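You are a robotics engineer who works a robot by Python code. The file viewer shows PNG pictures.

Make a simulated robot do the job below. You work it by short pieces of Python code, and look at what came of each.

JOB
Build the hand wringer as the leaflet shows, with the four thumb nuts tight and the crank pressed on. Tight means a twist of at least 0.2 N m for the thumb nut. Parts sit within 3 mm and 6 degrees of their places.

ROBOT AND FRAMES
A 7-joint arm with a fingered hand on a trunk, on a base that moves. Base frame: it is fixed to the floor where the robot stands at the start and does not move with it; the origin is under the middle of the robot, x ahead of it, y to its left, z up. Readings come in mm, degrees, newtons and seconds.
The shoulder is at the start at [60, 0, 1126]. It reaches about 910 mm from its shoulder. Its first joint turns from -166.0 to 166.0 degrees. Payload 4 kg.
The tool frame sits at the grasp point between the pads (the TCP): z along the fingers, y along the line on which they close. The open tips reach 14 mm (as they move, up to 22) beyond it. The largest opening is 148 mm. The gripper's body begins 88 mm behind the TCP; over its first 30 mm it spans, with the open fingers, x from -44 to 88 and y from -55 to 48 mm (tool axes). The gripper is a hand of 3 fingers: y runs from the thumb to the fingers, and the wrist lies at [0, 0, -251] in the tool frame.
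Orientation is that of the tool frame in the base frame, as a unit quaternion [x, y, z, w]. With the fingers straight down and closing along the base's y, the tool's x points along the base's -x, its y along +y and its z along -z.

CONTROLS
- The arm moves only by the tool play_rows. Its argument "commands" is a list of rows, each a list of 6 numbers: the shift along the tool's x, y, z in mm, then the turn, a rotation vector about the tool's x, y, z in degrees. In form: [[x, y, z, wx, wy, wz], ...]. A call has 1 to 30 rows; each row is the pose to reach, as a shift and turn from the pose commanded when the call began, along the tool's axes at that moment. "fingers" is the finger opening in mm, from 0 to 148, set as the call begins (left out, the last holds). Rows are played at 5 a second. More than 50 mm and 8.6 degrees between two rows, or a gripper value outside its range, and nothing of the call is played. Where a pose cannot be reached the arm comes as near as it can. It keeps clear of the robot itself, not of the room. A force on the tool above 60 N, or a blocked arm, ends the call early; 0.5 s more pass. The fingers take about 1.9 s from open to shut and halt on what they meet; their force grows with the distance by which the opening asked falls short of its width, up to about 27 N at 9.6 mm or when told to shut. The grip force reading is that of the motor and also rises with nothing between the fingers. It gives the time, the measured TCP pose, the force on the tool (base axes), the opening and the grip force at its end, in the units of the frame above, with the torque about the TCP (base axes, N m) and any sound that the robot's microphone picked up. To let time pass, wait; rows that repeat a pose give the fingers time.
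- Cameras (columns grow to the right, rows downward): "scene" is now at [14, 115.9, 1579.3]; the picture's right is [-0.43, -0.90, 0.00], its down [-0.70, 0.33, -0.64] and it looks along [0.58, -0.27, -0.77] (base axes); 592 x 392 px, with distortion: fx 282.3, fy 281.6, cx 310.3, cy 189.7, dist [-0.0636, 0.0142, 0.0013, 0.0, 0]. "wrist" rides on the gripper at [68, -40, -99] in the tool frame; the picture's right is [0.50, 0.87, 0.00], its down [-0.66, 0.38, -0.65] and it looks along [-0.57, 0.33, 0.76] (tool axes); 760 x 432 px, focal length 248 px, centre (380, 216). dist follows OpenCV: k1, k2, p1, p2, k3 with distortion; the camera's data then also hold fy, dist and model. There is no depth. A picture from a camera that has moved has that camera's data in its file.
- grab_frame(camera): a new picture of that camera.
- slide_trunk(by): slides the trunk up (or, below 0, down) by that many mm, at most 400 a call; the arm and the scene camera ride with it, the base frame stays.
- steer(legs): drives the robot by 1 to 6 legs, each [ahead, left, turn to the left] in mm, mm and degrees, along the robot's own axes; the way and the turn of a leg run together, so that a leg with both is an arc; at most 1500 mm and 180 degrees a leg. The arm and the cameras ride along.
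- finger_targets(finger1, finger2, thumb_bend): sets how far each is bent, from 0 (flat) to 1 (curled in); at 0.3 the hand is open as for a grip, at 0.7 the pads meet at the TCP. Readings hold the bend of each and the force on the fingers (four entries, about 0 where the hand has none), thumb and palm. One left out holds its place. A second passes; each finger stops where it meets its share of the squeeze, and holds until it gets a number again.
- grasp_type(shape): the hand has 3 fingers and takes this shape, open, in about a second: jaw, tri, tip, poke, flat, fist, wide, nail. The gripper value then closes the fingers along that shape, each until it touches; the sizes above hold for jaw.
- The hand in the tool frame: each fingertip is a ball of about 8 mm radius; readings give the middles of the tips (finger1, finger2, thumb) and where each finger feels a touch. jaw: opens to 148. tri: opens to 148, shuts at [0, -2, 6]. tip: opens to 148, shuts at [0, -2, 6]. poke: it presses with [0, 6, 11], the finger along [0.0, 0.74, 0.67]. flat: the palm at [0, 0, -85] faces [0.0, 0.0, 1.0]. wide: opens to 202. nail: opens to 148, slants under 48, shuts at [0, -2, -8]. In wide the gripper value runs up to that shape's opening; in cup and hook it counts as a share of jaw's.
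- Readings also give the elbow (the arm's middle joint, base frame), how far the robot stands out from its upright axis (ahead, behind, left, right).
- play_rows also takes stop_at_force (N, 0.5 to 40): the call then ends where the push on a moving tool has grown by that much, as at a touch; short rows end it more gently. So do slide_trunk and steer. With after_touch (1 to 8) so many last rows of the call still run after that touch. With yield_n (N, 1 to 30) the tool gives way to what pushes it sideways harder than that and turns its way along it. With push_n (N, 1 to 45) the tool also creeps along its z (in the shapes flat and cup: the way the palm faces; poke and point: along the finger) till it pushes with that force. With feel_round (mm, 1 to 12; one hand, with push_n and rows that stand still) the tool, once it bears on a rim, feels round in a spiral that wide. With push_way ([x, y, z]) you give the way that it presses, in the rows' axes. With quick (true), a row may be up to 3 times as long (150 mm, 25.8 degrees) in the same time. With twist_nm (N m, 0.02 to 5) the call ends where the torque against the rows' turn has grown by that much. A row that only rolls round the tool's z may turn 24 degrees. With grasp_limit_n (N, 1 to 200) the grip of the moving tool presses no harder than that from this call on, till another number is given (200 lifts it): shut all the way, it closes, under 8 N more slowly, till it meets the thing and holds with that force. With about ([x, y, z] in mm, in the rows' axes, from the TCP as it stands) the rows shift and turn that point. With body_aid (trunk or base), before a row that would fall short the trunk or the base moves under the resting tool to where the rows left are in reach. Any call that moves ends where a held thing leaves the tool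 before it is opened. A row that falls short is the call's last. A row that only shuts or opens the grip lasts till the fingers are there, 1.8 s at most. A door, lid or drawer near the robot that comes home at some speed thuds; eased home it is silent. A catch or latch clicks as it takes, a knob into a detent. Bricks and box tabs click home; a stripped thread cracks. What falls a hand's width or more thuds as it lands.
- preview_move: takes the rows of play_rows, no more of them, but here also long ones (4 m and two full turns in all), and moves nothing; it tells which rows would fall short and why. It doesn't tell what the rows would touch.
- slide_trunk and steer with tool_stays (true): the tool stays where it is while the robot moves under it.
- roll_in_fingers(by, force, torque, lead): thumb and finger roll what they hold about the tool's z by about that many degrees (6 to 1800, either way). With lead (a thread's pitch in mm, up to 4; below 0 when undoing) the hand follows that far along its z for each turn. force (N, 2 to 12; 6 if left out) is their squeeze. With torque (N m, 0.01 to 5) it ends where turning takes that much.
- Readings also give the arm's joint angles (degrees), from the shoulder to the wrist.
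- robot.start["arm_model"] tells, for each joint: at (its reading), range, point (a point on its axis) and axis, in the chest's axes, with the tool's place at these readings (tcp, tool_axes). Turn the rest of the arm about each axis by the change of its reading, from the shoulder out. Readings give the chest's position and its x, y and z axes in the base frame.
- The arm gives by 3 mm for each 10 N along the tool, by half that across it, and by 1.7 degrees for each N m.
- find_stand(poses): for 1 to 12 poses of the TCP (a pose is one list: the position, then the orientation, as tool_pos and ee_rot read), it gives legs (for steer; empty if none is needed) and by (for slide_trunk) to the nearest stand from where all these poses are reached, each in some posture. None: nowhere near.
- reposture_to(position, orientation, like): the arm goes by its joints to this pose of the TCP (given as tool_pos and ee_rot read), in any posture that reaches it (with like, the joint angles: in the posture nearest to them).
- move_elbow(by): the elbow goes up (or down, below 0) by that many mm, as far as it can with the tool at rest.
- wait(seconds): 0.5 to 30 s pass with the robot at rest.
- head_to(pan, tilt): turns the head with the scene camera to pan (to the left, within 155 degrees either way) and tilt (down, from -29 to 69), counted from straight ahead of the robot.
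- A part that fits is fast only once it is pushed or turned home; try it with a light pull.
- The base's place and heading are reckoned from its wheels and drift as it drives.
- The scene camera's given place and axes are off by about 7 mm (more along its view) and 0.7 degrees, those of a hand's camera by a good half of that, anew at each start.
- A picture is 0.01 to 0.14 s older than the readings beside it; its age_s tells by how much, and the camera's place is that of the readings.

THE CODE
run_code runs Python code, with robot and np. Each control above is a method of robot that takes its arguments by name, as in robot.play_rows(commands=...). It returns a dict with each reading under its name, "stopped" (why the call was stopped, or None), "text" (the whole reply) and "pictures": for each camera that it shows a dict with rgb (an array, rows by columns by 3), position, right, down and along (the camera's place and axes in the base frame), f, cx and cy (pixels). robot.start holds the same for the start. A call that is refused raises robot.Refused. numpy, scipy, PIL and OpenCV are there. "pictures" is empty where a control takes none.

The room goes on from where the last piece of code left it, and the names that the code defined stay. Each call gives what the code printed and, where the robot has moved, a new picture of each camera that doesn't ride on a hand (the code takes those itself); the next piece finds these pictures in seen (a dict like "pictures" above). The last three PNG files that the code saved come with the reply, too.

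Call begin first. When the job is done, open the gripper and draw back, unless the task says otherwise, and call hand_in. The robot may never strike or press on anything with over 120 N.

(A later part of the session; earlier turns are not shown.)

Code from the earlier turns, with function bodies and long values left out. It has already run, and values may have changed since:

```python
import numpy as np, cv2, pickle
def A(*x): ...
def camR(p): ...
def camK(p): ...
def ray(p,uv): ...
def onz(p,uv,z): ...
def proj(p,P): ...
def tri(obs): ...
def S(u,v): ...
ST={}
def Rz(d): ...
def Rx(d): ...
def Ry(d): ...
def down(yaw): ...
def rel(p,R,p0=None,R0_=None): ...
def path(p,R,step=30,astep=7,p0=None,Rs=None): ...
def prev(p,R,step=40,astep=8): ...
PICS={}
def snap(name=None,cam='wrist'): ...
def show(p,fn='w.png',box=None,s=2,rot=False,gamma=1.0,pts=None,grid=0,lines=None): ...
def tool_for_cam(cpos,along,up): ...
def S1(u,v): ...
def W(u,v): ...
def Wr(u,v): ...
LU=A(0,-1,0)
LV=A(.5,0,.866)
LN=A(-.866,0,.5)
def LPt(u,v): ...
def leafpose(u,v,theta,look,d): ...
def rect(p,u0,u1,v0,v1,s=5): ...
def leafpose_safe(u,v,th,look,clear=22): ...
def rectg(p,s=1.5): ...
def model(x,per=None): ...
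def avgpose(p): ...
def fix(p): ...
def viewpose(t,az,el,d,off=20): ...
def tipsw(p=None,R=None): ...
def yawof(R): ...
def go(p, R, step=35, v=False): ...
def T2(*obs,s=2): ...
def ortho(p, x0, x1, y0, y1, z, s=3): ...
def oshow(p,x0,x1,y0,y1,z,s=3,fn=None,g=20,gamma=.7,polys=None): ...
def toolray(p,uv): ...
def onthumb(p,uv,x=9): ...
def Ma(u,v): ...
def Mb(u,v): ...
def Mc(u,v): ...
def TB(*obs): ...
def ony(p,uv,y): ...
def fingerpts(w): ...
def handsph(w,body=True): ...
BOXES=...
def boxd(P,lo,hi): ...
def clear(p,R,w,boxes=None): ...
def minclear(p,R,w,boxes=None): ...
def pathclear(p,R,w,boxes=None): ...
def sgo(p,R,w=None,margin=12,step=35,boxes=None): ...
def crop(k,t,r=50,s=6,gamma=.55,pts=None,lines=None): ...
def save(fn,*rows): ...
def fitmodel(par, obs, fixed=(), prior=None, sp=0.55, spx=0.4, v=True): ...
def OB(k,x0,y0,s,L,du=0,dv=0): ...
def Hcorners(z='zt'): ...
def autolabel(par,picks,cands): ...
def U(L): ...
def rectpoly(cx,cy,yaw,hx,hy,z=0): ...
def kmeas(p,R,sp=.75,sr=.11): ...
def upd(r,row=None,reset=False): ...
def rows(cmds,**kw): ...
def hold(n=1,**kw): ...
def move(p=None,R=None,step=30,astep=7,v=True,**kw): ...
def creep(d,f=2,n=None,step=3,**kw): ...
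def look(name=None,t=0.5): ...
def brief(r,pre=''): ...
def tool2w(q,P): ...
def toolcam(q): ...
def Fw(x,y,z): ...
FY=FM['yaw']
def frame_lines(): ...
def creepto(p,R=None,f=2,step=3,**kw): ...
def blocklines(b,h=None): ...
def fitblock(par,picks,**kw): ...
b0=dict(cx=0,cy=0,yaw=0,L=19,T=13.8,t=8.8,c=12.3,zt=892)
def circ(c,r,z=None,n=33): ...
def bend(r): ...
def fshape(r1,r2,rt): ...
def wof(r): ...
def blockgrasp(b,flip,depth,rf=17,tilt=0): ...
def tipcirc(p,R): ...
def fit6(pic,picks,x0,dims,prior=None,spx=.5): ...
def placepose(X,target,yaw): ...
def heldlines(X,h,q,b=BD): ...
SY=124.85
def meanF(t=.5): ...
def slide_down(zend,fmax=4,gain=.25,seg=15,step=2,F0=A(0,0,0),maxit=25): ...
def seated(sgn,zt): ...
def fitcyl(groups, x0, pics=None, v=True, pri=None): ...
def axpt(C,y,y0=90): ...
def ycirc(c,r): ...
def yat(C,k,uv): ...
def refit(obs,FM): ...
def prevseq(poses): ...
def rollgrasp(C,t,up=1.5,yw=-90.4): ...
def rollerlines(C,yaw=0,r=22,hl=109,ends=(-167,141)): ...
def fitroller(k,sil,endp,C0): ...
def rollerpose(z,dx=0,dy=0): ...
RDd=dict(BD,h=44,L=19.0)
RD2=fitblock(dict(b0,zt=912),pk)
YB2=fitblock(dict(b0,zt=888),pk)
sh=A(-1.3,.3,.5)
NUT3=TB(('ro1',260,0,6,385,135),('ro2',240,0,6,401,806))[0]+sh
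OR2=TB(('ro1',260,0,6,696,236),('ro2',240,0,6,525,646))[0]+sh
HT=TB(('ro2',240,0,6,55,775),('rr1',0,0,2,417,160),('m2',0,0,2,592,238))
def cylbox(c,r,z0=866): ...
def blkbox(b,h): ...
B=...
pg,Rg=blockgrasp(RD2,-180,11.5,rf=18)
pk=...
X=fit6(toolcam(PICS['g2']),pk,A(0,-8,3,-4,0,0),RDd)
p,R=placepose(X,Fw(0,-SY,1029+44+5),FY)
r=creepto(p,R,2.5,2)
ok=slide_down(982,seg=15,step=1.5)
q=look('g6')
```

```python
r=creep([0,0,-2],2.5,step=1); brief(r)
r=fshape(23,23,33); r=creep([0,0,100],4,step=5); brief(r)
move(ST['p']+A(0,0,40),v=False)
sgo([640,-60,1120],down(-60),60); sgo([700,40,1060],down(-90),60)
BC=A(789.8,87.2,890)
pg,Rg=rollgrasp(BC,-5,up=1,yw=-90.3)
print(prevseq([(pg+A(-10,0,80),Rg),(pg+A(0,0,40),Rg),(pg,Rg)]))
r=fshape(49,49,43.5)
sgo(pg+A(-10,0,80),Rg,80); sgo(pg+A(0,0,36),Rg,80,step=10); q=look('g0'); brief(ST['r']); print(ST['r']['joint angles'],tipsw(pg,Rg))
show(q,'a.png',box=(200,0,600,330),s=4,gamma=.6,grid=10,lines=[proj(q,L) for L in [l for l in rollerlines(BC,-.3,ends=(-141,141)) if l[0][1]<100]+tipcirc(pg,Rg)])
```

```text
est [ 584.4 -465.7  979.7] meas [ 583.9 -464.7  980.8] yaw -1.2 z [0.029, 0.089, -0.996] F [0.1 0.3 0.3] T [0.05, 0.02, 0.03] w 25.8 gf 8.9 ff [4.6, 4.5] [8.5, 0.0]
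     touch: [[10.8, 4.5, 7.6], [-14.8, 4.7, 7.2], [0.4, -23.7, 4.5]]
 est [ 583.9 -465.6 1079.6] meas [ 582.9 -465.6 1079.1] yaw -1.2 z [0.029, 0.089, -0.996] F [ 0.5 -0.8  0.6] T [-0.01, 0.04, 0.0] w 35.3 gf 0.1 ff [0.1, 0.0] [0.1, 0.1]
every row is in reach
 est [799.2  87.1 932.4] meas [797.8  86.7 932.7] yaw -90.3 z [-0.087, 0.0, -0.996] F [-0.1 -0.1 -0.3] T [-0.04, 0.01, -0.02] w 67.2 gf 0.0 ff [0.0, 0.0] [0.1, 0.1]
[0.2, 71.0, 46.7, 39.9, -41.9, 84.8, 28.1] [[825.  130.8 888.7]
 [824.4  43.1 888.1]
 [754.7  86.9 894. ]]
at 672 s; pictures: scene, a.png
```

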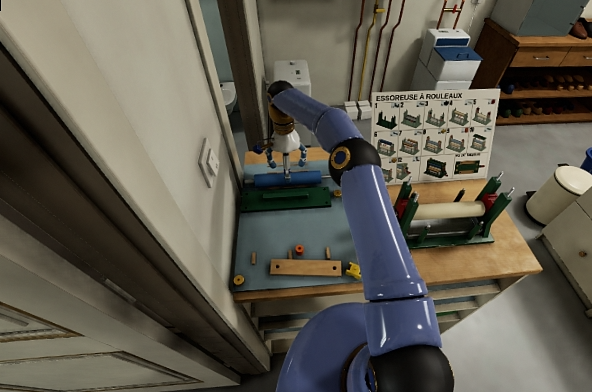

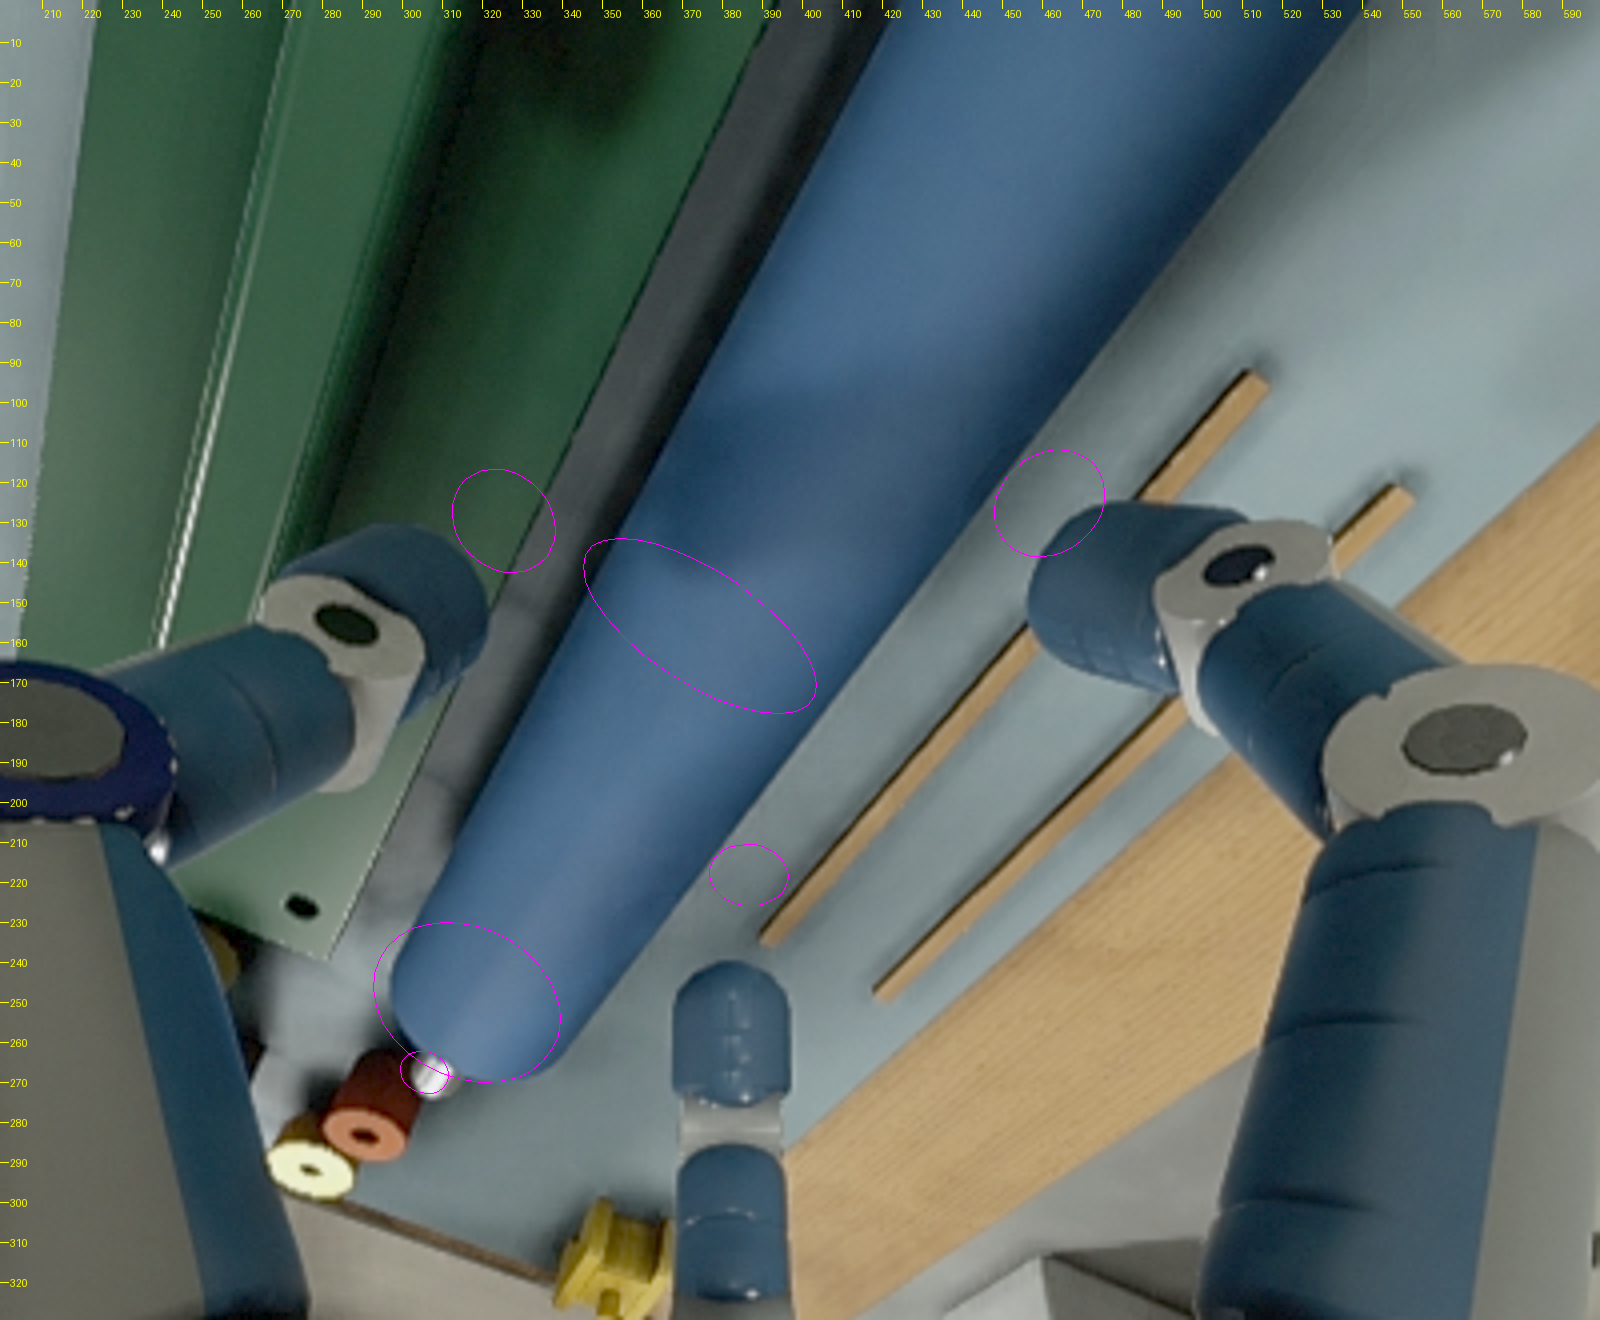

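```python
r=creepto(pg+A(1.2,0,-.5),Rg,3,2); brief(r)
assert ST['p'][2]<pg[2]+2
r=hold(3,fingers=30,grasp_limit_n=22); r=upd(robot.wait(seconds=.5)); brief(r); print(r['fingertips'])
r=creep([0,0,30],9,step=4); F=meanF(); brief(ST['r']); print(ST['r']['fingertips'])
assert F[2]<-4
ST['F0']=A(0,0,F[2])
move([760,70,1030],step=15,v=False); move([640,30,1130],down(-90),step=20,v=False); move(Fw(10,0,1130),down(-90+FY),step=20)
q=look('g2'); brief(ST['r']); print(ST['r']['fingertips'])
show(q,'a.png',box=(230,0,600,330),s=4.5,gamma=.6,grid=10)
```

```text
est [801.5  87.2 895.8] meas [801.7  87.2 896.4] yaw -90.3 z [-0.087, 0.0, -0.996] F [-0.5 -0.5 -1.1] T [-0.01, -0.01, 0.0] w 67.2 gf 0.1 ff [0.0, 0.1] [0.0, 0.0]
 est [801.8  87.3 895.4] meas [803.  88. 894.] yaw -90.3 z [-0.087, -0.0, -0.996] F [0.4 1.9 0.1] T [-0.03, 0.01, -0.02] w 49.5 gf 21.6 ff [11.9, 11.3] [22.8, 0.0]
     touch: [[16.7, 11.3, 2.8], [-16.4, 11.2, 2.7], [0.9, -32.0, 5.3]]
[[15.6, 17.4, 3.2], [-17.7, 16.9, 2.4], [0.0, -35.6, 5.7]]
 est [801.8  87.3 925.4] meas [801.4  87.4 926.8] yaw -90.3 z [-0.087, -0.0, -0.996] F [-0.3 -0.2 -5.9] T [-0.01, -0.08, 0.0] w 49.4 gf 21.7 ff [11.7, 11.0] [23.0, 0.0]
     touch: [[15.3, 11.4, 2.4], [-16.2, 11.4, 3.1], [0.5, -31.4, 5.2]]
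[[15.5, 17.5, 2.1], [-16.5, 16.0, 1.3], [0.0, -35.6, 5.7]]
 est [ 597.2 -348.7 1128.9] meas [ 597.3 -348.4 1128.5] yaw -91.0 z [0.0, 0.001, -1.0] F [ 0.9 -0.3 -6.1] T [0.0, -0.05, 0.02] w 47.7 gf 21.2 ff [11.5, 11.2] [23.5, 0.0]
     touch: [[12.2, 10.9, 2.1], [-13.6, 11.1, 3.2], [0.0, -32.5, 5.3]]
 est [ 596.7 -348.9 1128.6] meas [ 597.3 -348.3 1128.5] yaw -91.0 z [0.001, 0.001, -1.0] F [-0.  -0.2 -6.2] T [0.03, -0.06, -0.03] w 47.7 gf 21.9 ff [11.6, 11.2] [23.5, 0.0]
     touch: [[11.9, 11.0, 2.0], [-12.5, 11.3, 2.3], [-0.1, -32.3, 5.2]]
[[13.0, 16.1, 2.2], [-13.3, 15.8, 1.7], [0.4, -36.8, 5.7]]
at 690 s; pictures: scene, a.png
```

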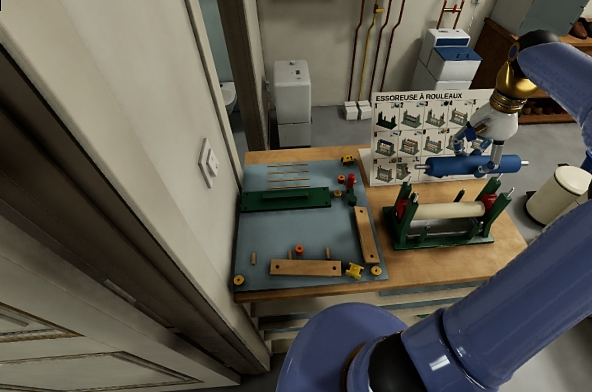

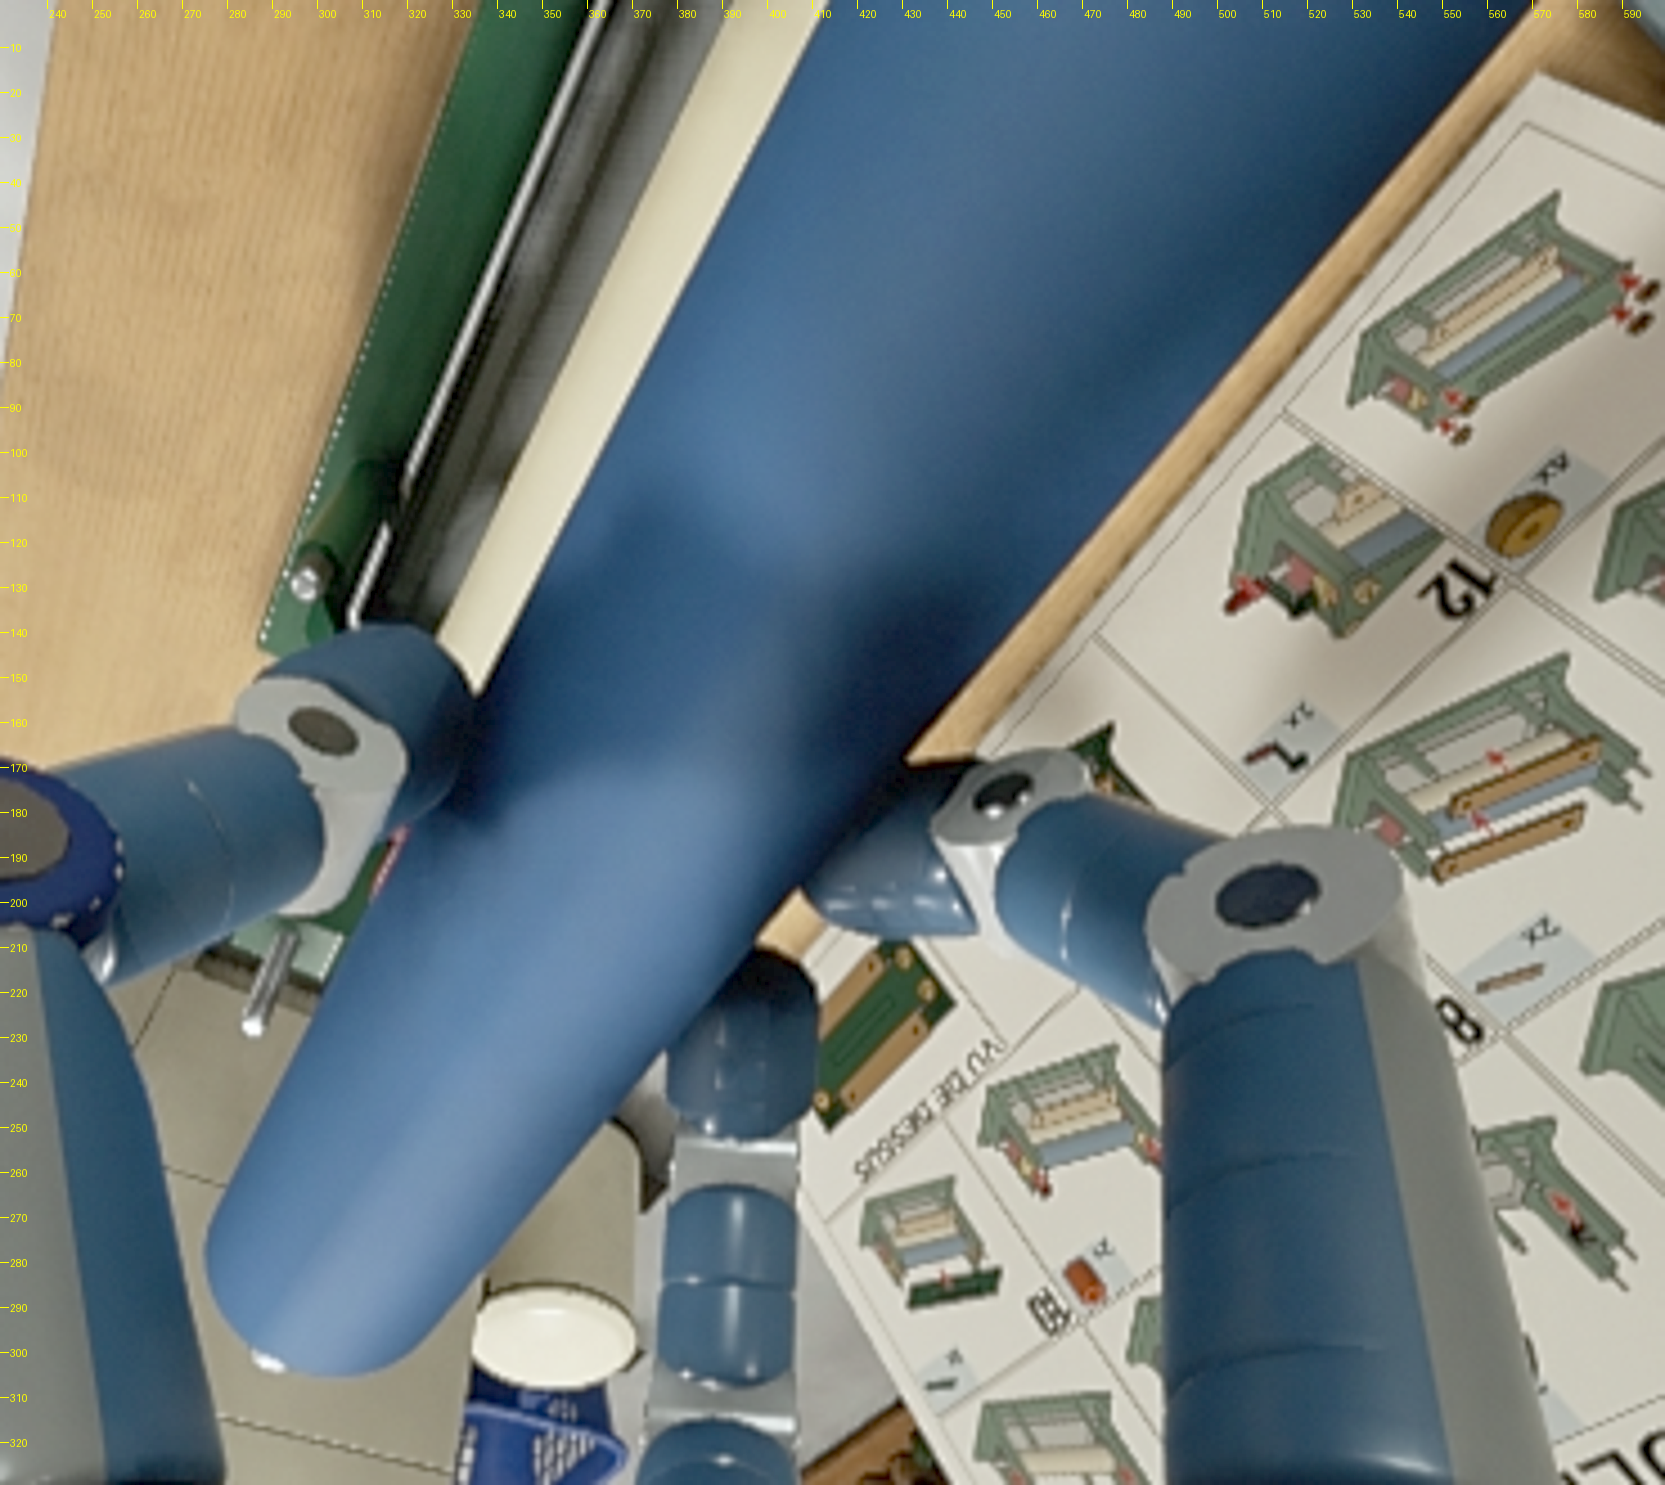

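```python
ct,dt=fitroller('g2',OB('g2',230,0,4.5,U([(826,5),(612,425),(515,620),(378,905),(222,1200),(1527,5),(1200,388),(930,735),(700,1010),(470,1283)])),OB('g2',230,0,4.5,U([(335,1377),(210,1285),(245,1340),(402,1355)])),Fw(0,0,1123))
print(ct,np.round(dt,4).tolist())
ct[0]=np.clip(ct[0]+1.3,-1.5,1.5)
p,R=rollerpose(1080); move(p,R,step=12,v=False)
p,R=rollerpose(1012); r=creepto(p,R,3,5); brief(r); look('g3')
p,R=rollerpose(978); r=creepto(p,R,3,1.5); brief(r); F=meanF(); print('axis',(ST['mp']+ST['mR']@ct),F,ST['r']['wrist_torque'])
```

```text
[586.75, -351.17, 1120.01, 1.67, 1.54] [0.13, 1.27, 0.39, 0.19, 0.52] [ 0.2  0.8  0.3 -2.8  0.5  0.4 -2.6  2.   1.1 -1.1  0.3  0.5  0.1 -1.1 -0.1 -0.8 -0.6 -0.   0.5]
[ -2.5 -10.    8.5] [0.9999, -0.0001, -0.0141]
 est [ 597.1 -348.9 1020.6] meas [ 597.2 -350.  1020.8] yaw -91.0 z [-0.001, -0.015, -1.0] F [ 0.2  0.3 -6.9] T [0.0, -0.06, 0.0] w 47.3 gf 21.9 ff [11.6, 11.6] [23.6, 0.0]
     touch: [[11.9, 10.6, 3.0], [-13.9, 10.6, 4.4], [0.1, -31.8, 4.9]]
 est [ 597.1 -349.4  993.6] meas [ 597.1 -349.4  993.6] yaw -91.0 z [-0.003, -0.017, -1.0] F [ 0.2 -0.6 -6.1] T [0.02, -0.04, 0.0] w 47.3 gf 22.1 ff [12.1, 11.6] [23.8, 0.1]
     touch: [[12.6, 10.8, 3.4], [-11.7, 10.8, 3.6], [-0.4, -32.6, 5.5]] | stopped in row 21: the force on the tool changed by as much as was asked; the commanded pose now lies on the row's line, as far along as the tool got
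axis [ 587.1 -350.4  985.3] [ 0.1 -0.1 -6.1] [0.03, -0.03, -0.02]
at 700 s; pictures: scene
```

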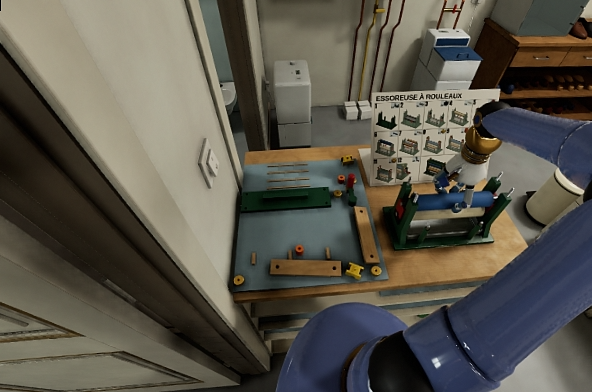

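```python
for i in range(5):
    move(ST['p']-A(0,0,1),v=False); F=meanF(); print(ST['p'],F,ST['r']['wrist_torque'])
    if F[2]>-1.5: break
ST['F0']=A(0,0,0)
r=hold(2,fingers=75); r=upd(robot.wait(seconds=.5),reset=True); brief(r)
r=creep([0,0,45],4,step=4); move(Fw(10,0,1125),step=25,v=False)
BLL=Fw(0,0,984)
p,R=viewpose(Fw(0,-105,985),0,75,228,26); sgo(p+A(0,0,20),R); sgo(p,R); look('v3')
p,R=viewpose(Fw(0,105,985),0,75,228,26); sgo(p,R); look('v4')
save('a.png',[crop('v3',Fw(0,-112,985),45,9,.5,lines=blocklines(seated(-1,984.3))+rollerlines(BLL,FY)[:2]+frame_lines()),crop('v4',Fw(0,112,985),45,9,.5,lines=blocklines(seated(1,984.3))+rollerlines(BLL,FY)[:2]+frame_lines())])
```

```text
[ 597.1 -349.4  992.6] [-0.4  0.1 -5.6] [0.01, -0.07, 0.01]
[ 596.7 -349.   992.1] [-0.3  0.  -5.2] [-0.03, -0.04, -0.02]
[ 596.7 -349.   991.1] [ 1.5  0.  -3.1] [0.01, -0.03, 0.02]
[ 596.7 -349.   990.1] [ 1.8 -0.9  0.5] [0.0, -0.03, 0.04]
 est [ 596.2 -348.6  992.2] meas [ 596.2 -348.6  992.2] yaw -91.0 z [-0.003, -0.017, -1.0] F [-0.  -0.   0.1] T [-0.01, 0.02, -0.01] w 76.2 gf 0.0 ff [0.1, 0.1] [0.1, 0.0]
v3 origin 328 46 s 9
v4 origin 345 46 s 9
at 716 s; pictures: scene, a.png
```

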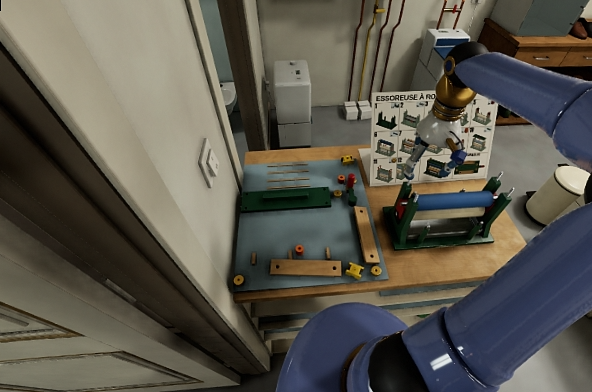

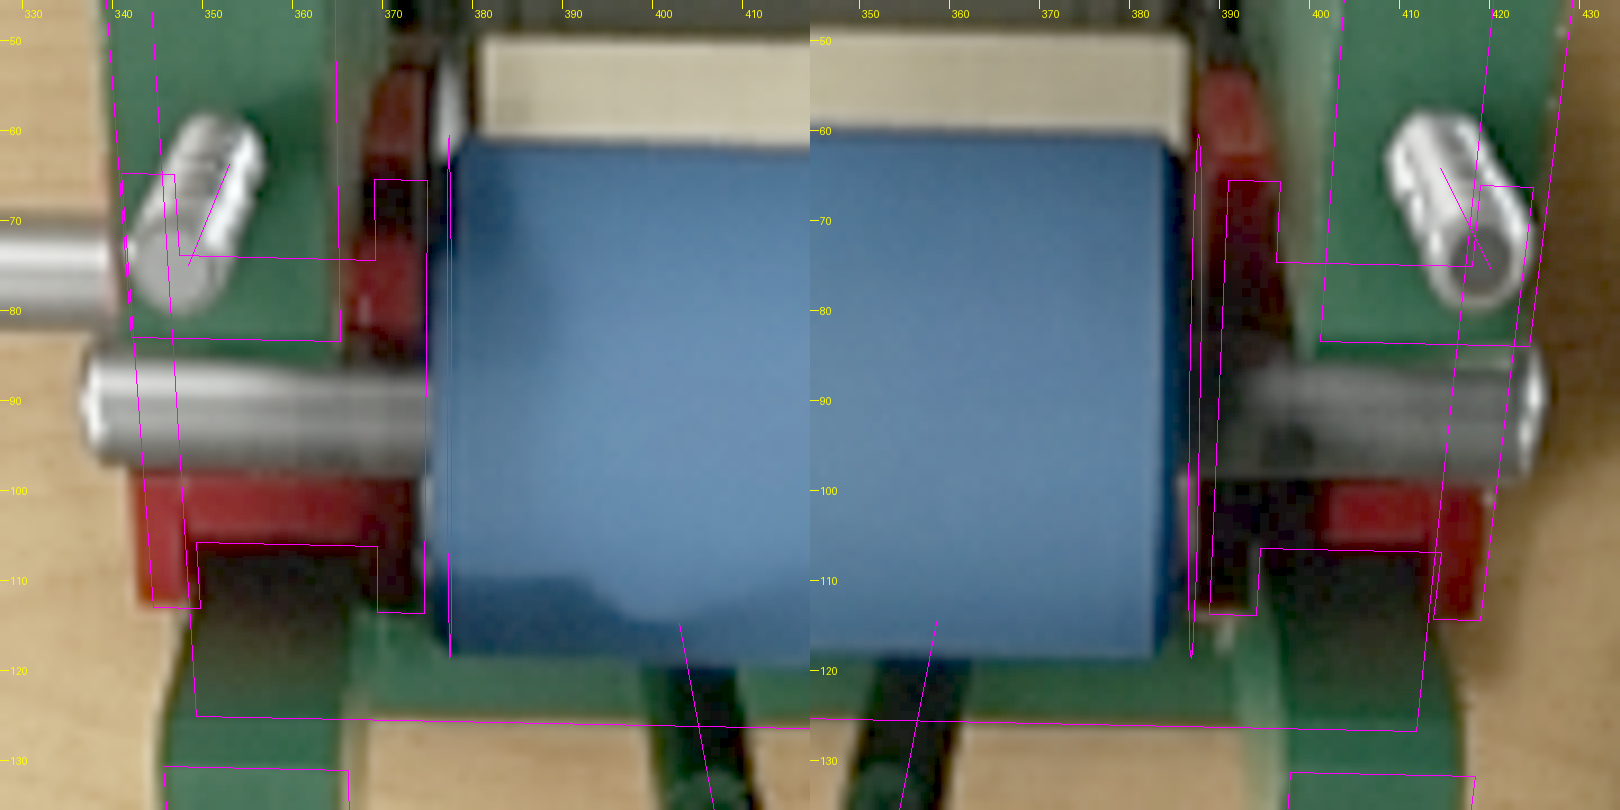

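```python
move(ST['p']+A(0,0,20),v=False,fingers=148); sgo([540,-20,1120],down(-20))
for nm,t,az,el,d,off in [('b0',[490,50,880],0,70,230,22),('b1',[570,-120,880],-90,75,240,22),('b2',[500,30,880],-180,62,250,22),('b3',[560,-110,880],-190,65,290,18)]:
    p,R=viewpose(t,az,el,d,off)
    if nm=='b1': p=p+A(0,35,0); sgo([540,-20,1060],down(-100))
    if nm=='b3': sgo([540,-20,1080],down(-210))
    print(nm,p,minclear(p,R,148)); sgo(p,R); look(nm)
save('a.png',[oshow(PICS['b0'],440,550,-70,170,880,6.5,g=10)],[oshow(PICS['b2'],440,550,-70,170,880,6.5,g=10)])
save('b.png',[oshow(PICS['b1'],460,690,-180,-70,880,6,g=10),oshow(PICS['b3'],460,690,-180,-70,880,6,g=10)])
```

```text
b0 [492.9  50.3 998.2] (118.0, 'trimN')
b1 [ 570.3  -95.6 1007.1] (27.0, 'frameL')
b2 [ 522.9   29.7 1015.1] (133.6, 'table')
b3 [ 598.6 -117.1 1046.3] (9.9, 'frameL')
Traceback (most recent call last):
  File "code92", line 7, in <module>
    print(nm,p,minclear(p,R,148)); sgo(p,R); look(nm)
                                   ~~~^^^^^
  File "code29", line 7, in sgo
    c=pathclear(np.array(p,float),R,w,boxes); assert c[0]>margin,c
                                                     ^^^^^^^^^^^
AssertionError: (9.9, 'frameL')
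at 729 s; pictures: scene
```

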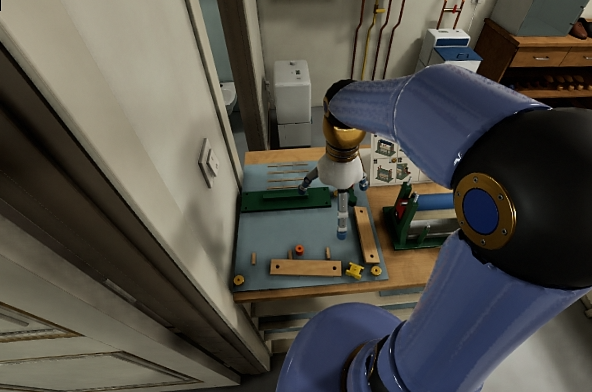

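```python
import inspect
print(ST['p'], yawof(ST['R']))
print(BOXES)
oshow(PICS['b0'],440,550,-70,170,880,5,'o0.png',g=10)
oshow(PICS['b2'],440,550,-70,170,880,5,'o2.png',g=10)
oshow(PICS['b1'],460,690,-180,-70,880,5,'o1.png',g=10)
```

```text
[ 540.2  -20.1 1080.4] -210.0051054299897
{'wall': ([380, 259, 0], [800, 400, 2500]), 'trimN': ([300, 246, 0], [434, 400, 2500]), 'trimF': ([796, 246, 0], [890, 400, 2500]), 'switch': ([578, 236, 1109], [660, 260, 1192]), 'table': ([415, -612, 700], [975, 251, 861]), 'leaflet': (array([ 832.6, -393. ,  994.7]), array([[ 0. ,  0.5, -0.9],
       [-1. ,  0. ,  0. ],
       [ 0. ,  0.9,  0.5]]), [211, 152, 5]), 'leafback': ([760, -605, 850], [950, -182, 872]), 'frameL': ([520, -238, 860], [660, -212, 1060]), 'frameR': ([520, -488, 860], [660, -462, 1060])}
at 729 s; pictures: o0.png, o2.png, o1.png
```

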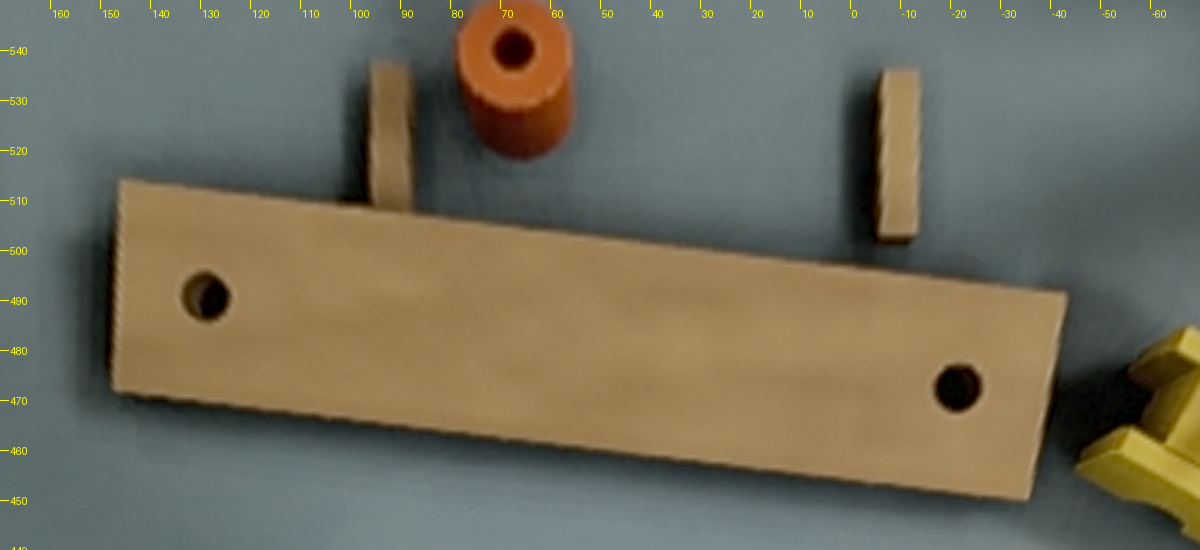

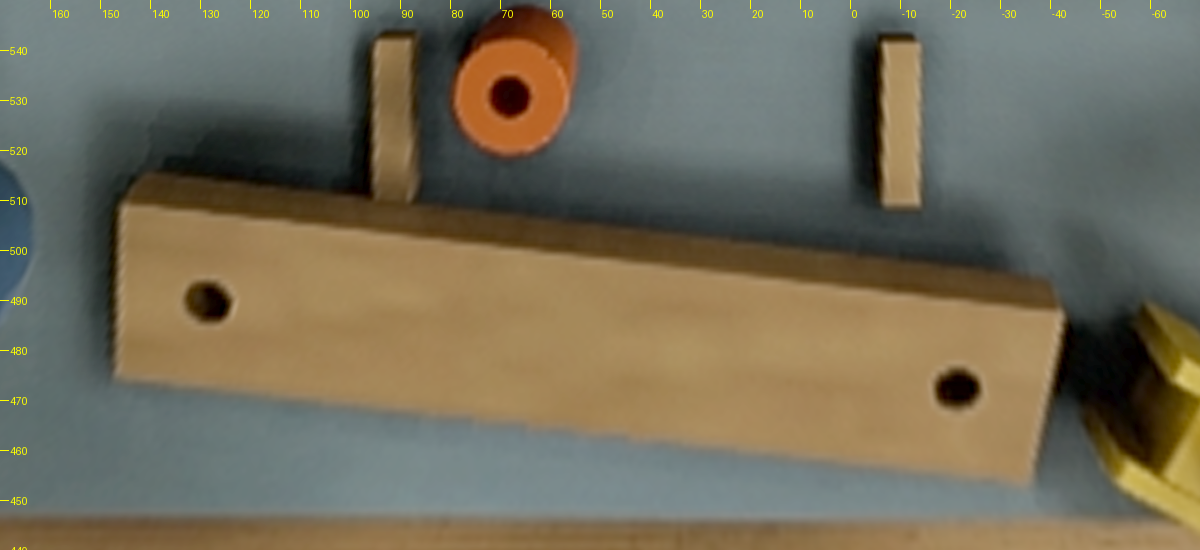

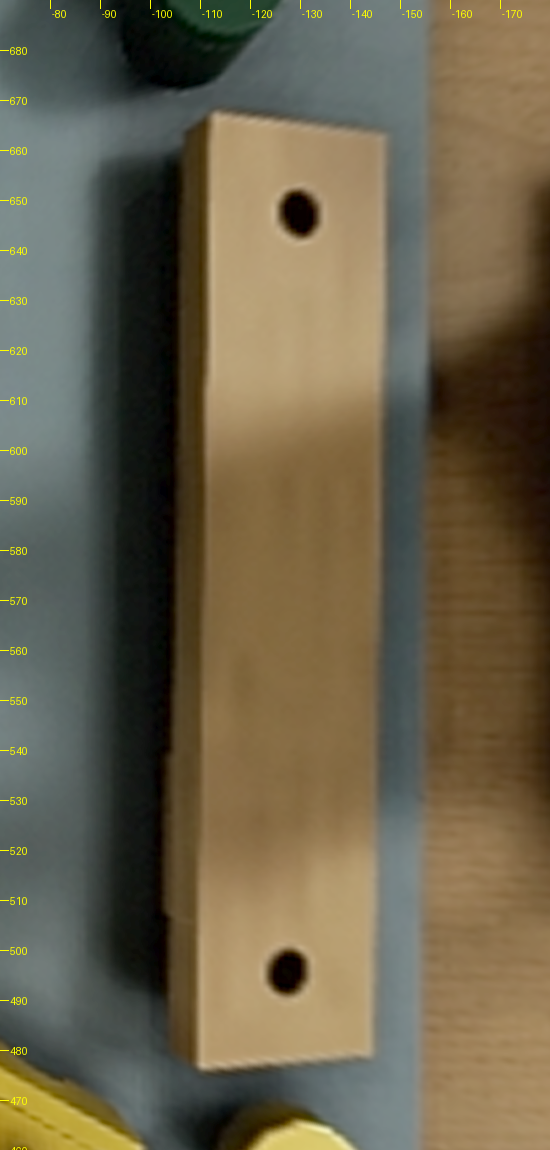

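```python
print(list(PICS.keys()))
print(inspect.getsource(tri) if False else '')
for k in ['b0','b1','b2']:
    p=PICS[k]; print(k, np.round(p['position'],1), np.round(p['along'],2))
def opt(x0,x1,y0,y1,z,s,u,v): return A(x1-v/s, y1-u/s, z)
def tri2(items):
    M=np.zeros((3,3)); b=np.zeros(3)
    for k,P in items:
        c=np.array(PICS[k]['position']); d=P-c; d/=np.linalg.norm(d)
        Q=np.eye(3)-np.outer(d,d); M+=Q; b+=Q@c
    X=np.linalg.solve(M,b)
    res=[]
    for k,P in items:
        c=np.array(PICS[k]['position']); d=P-c; d/=np.linalg.norm(d)
        res.append(np.linalg.norm((np.eye(3)-np.outer(d,d))@(X-c)))
    return X,np.round(res,2)
o=lambda u,v: opt(440,550,-70,170,880,5,u,v)
for nm,a,b in [('farL',(120,179),(120,204)),('farR',(1068,293),(1064,313)),('nearL',(112,390),(114,378)),('nearR',(1028,500),(1032,484)),('hL',(206,296),(208,302)),('hR',(958,387),(957,388)),('or',(513,48),(510,96)),('strip',(900,70),(898,40))]:
    print(nm,tri2([('b0',o(*a)),('b2',o(*b))]))
show(PICS['b0'],'r0.png',None,2,0.7); show(PICS['b1'],'r1.png',None,2,0.7); show(PICS['b2'],'r2.png',None,2,0.7)
```

```text
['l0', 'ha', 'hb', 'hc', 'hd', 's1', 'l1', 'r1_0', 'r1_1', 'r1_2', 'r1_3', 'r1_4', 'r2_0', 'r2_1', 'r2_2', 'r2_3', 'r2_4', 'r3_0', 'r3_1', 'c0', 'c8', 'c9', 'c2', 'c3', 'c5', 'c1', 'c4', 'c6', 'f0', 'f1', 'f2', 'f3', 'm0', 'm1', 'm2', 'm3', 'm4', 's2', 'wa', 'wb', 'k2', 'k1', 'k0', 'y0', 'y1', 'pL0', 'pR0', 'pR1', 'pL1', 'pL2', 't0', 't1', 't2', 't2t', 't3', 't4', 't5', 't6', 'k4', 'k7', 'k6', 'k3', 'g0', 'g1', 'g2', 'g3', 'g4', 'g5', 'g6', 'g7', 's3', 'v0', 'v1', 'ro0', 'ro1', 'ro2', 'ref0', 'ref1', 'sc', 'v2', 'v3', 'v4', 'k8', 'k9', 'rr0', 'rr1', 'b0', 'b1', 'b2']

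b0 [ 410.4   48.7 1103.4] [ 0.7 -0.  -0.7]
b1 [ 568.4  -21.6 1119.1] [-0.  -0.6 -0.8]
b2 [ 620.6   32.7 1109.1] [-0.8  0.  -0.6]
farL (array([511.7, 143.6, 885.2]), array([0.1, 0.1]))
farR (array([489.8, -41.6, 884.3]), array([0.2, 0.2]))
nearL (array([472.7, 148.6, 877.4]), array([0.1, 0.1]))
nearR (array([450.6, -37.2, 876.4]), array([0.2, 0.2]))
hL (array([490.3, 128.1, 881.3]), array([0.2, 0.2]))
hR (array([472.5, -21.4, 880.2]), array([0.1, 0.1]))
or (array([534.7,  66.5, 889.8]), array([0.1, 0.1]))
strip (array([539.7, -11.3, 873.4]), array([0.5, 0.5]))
at 729 s; pictures: r0.png, r1.png, r2.png
```

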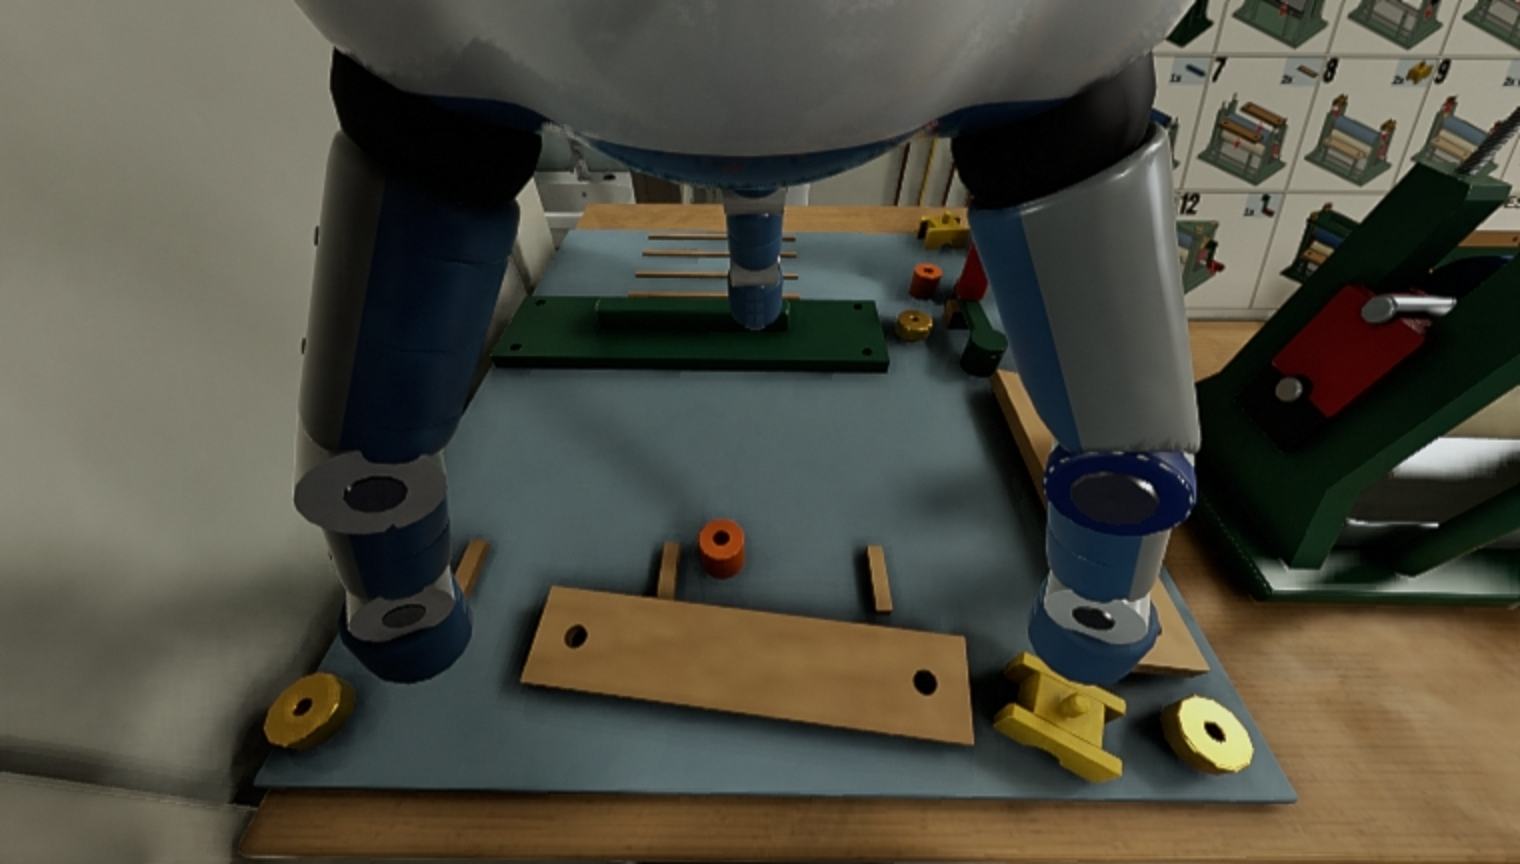

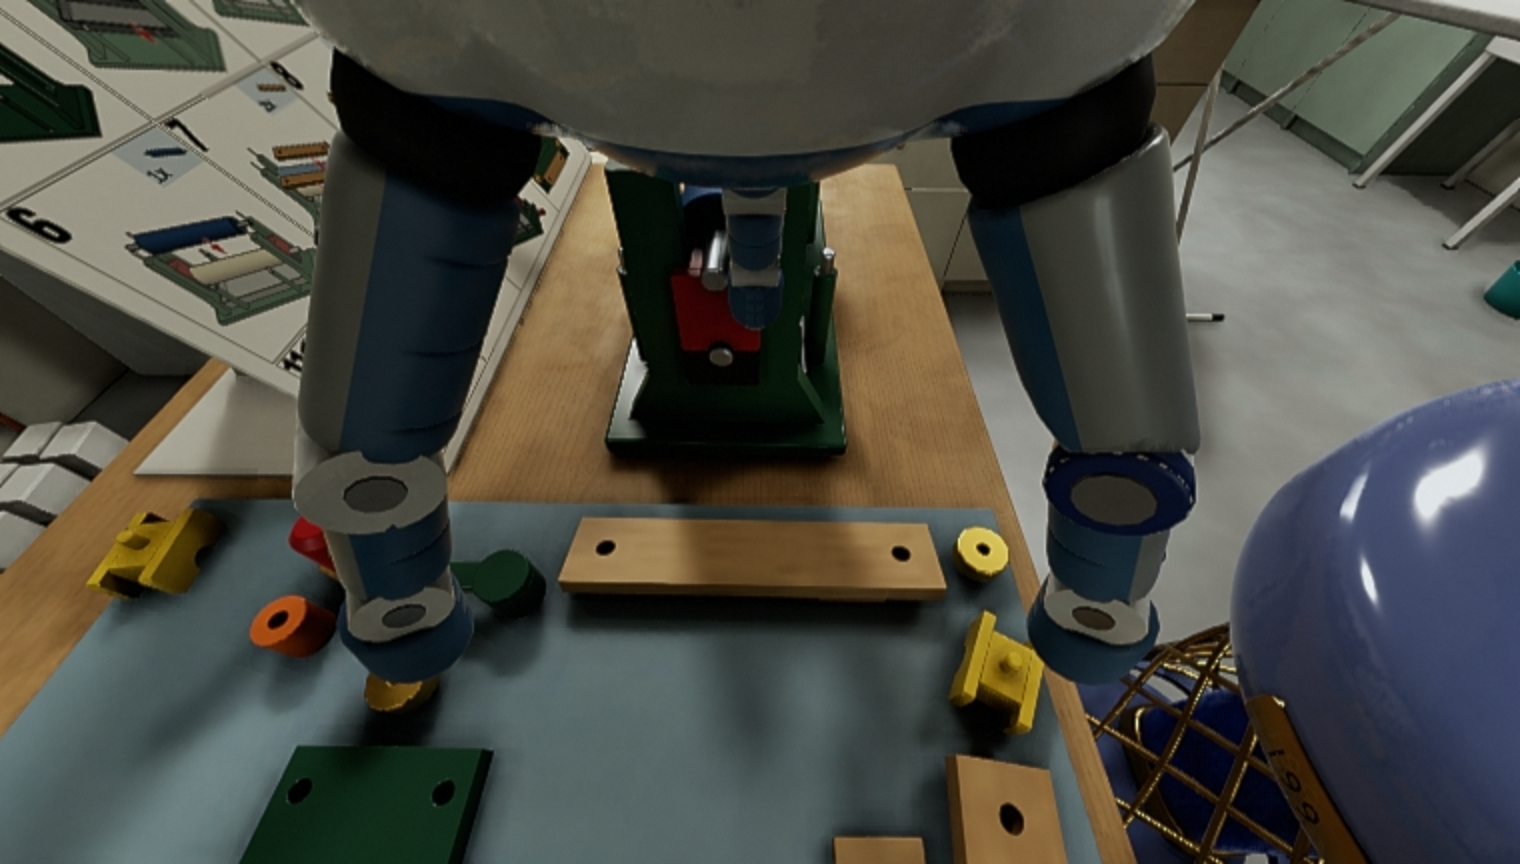

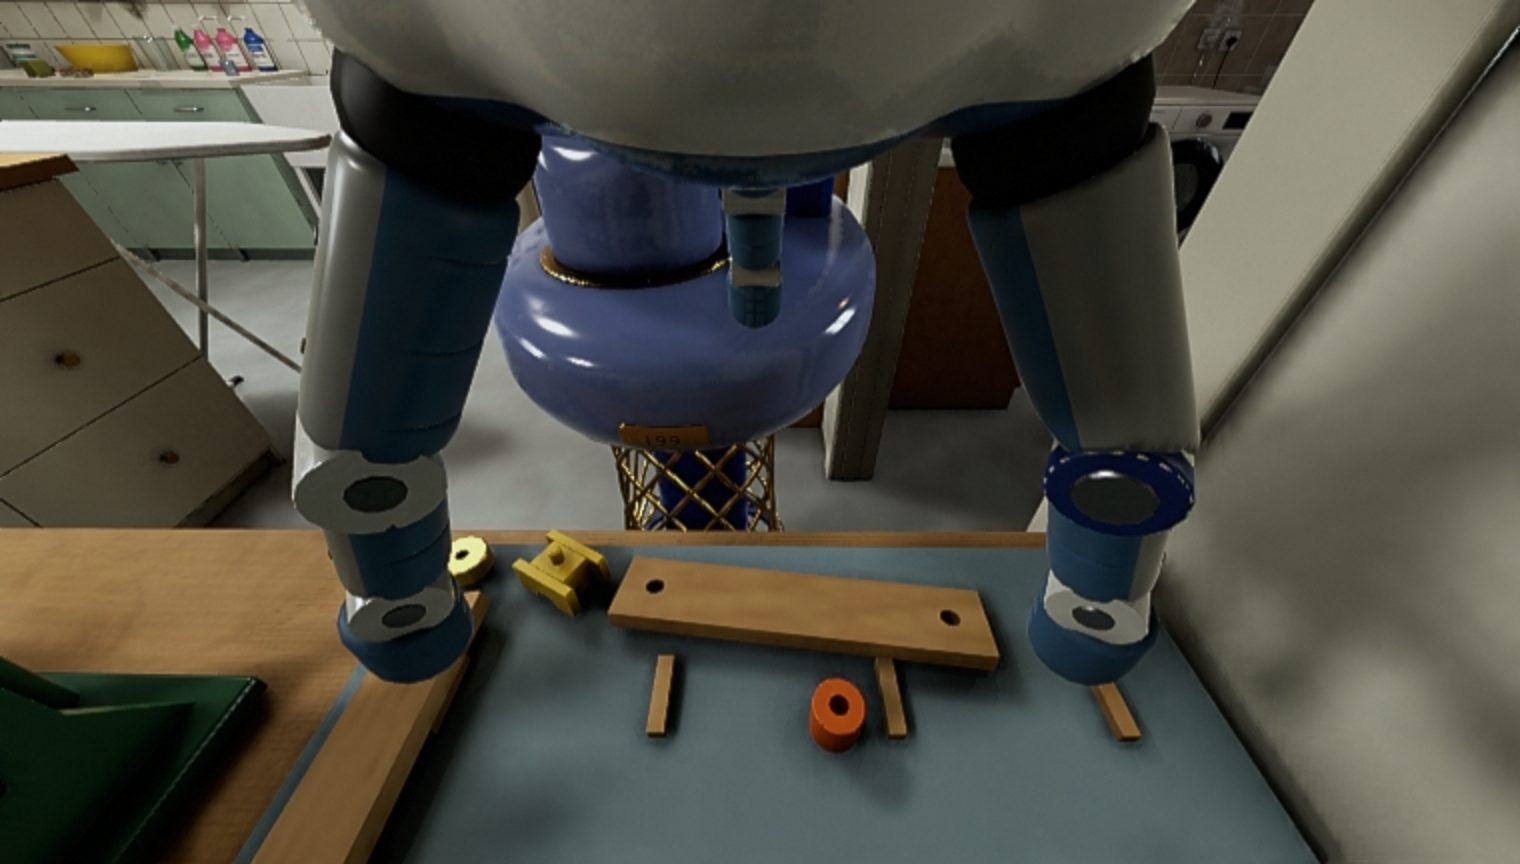

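```python
from PIL import Image, ImageDraw
ks=['l0','ha','hb','hc','hd','l1','r1_0','r1_1','r1_2','r1_3','r1_4','r2_0','r2_1','r2_2','r2_3','r2_4','r3_0','r3_1','c0','c8','c9','c2','c3','c5','c1','c4','c6','f0','f1','f2']
W,H=304,173
im=Image.new('RGB',(W*5,H*6))
for i,k in enumerate(ks):
    a=Image.fromarray(PICS[k]['rgb']).resize((W,H)); ImageDraw.Draw(a).text((3,3),k,fill=(255,255,0)); im.paste(a,((i%5)*W,(i//5)*H))
im.save('th.png')
```

```text
at 729 s; pictures: th.png
```

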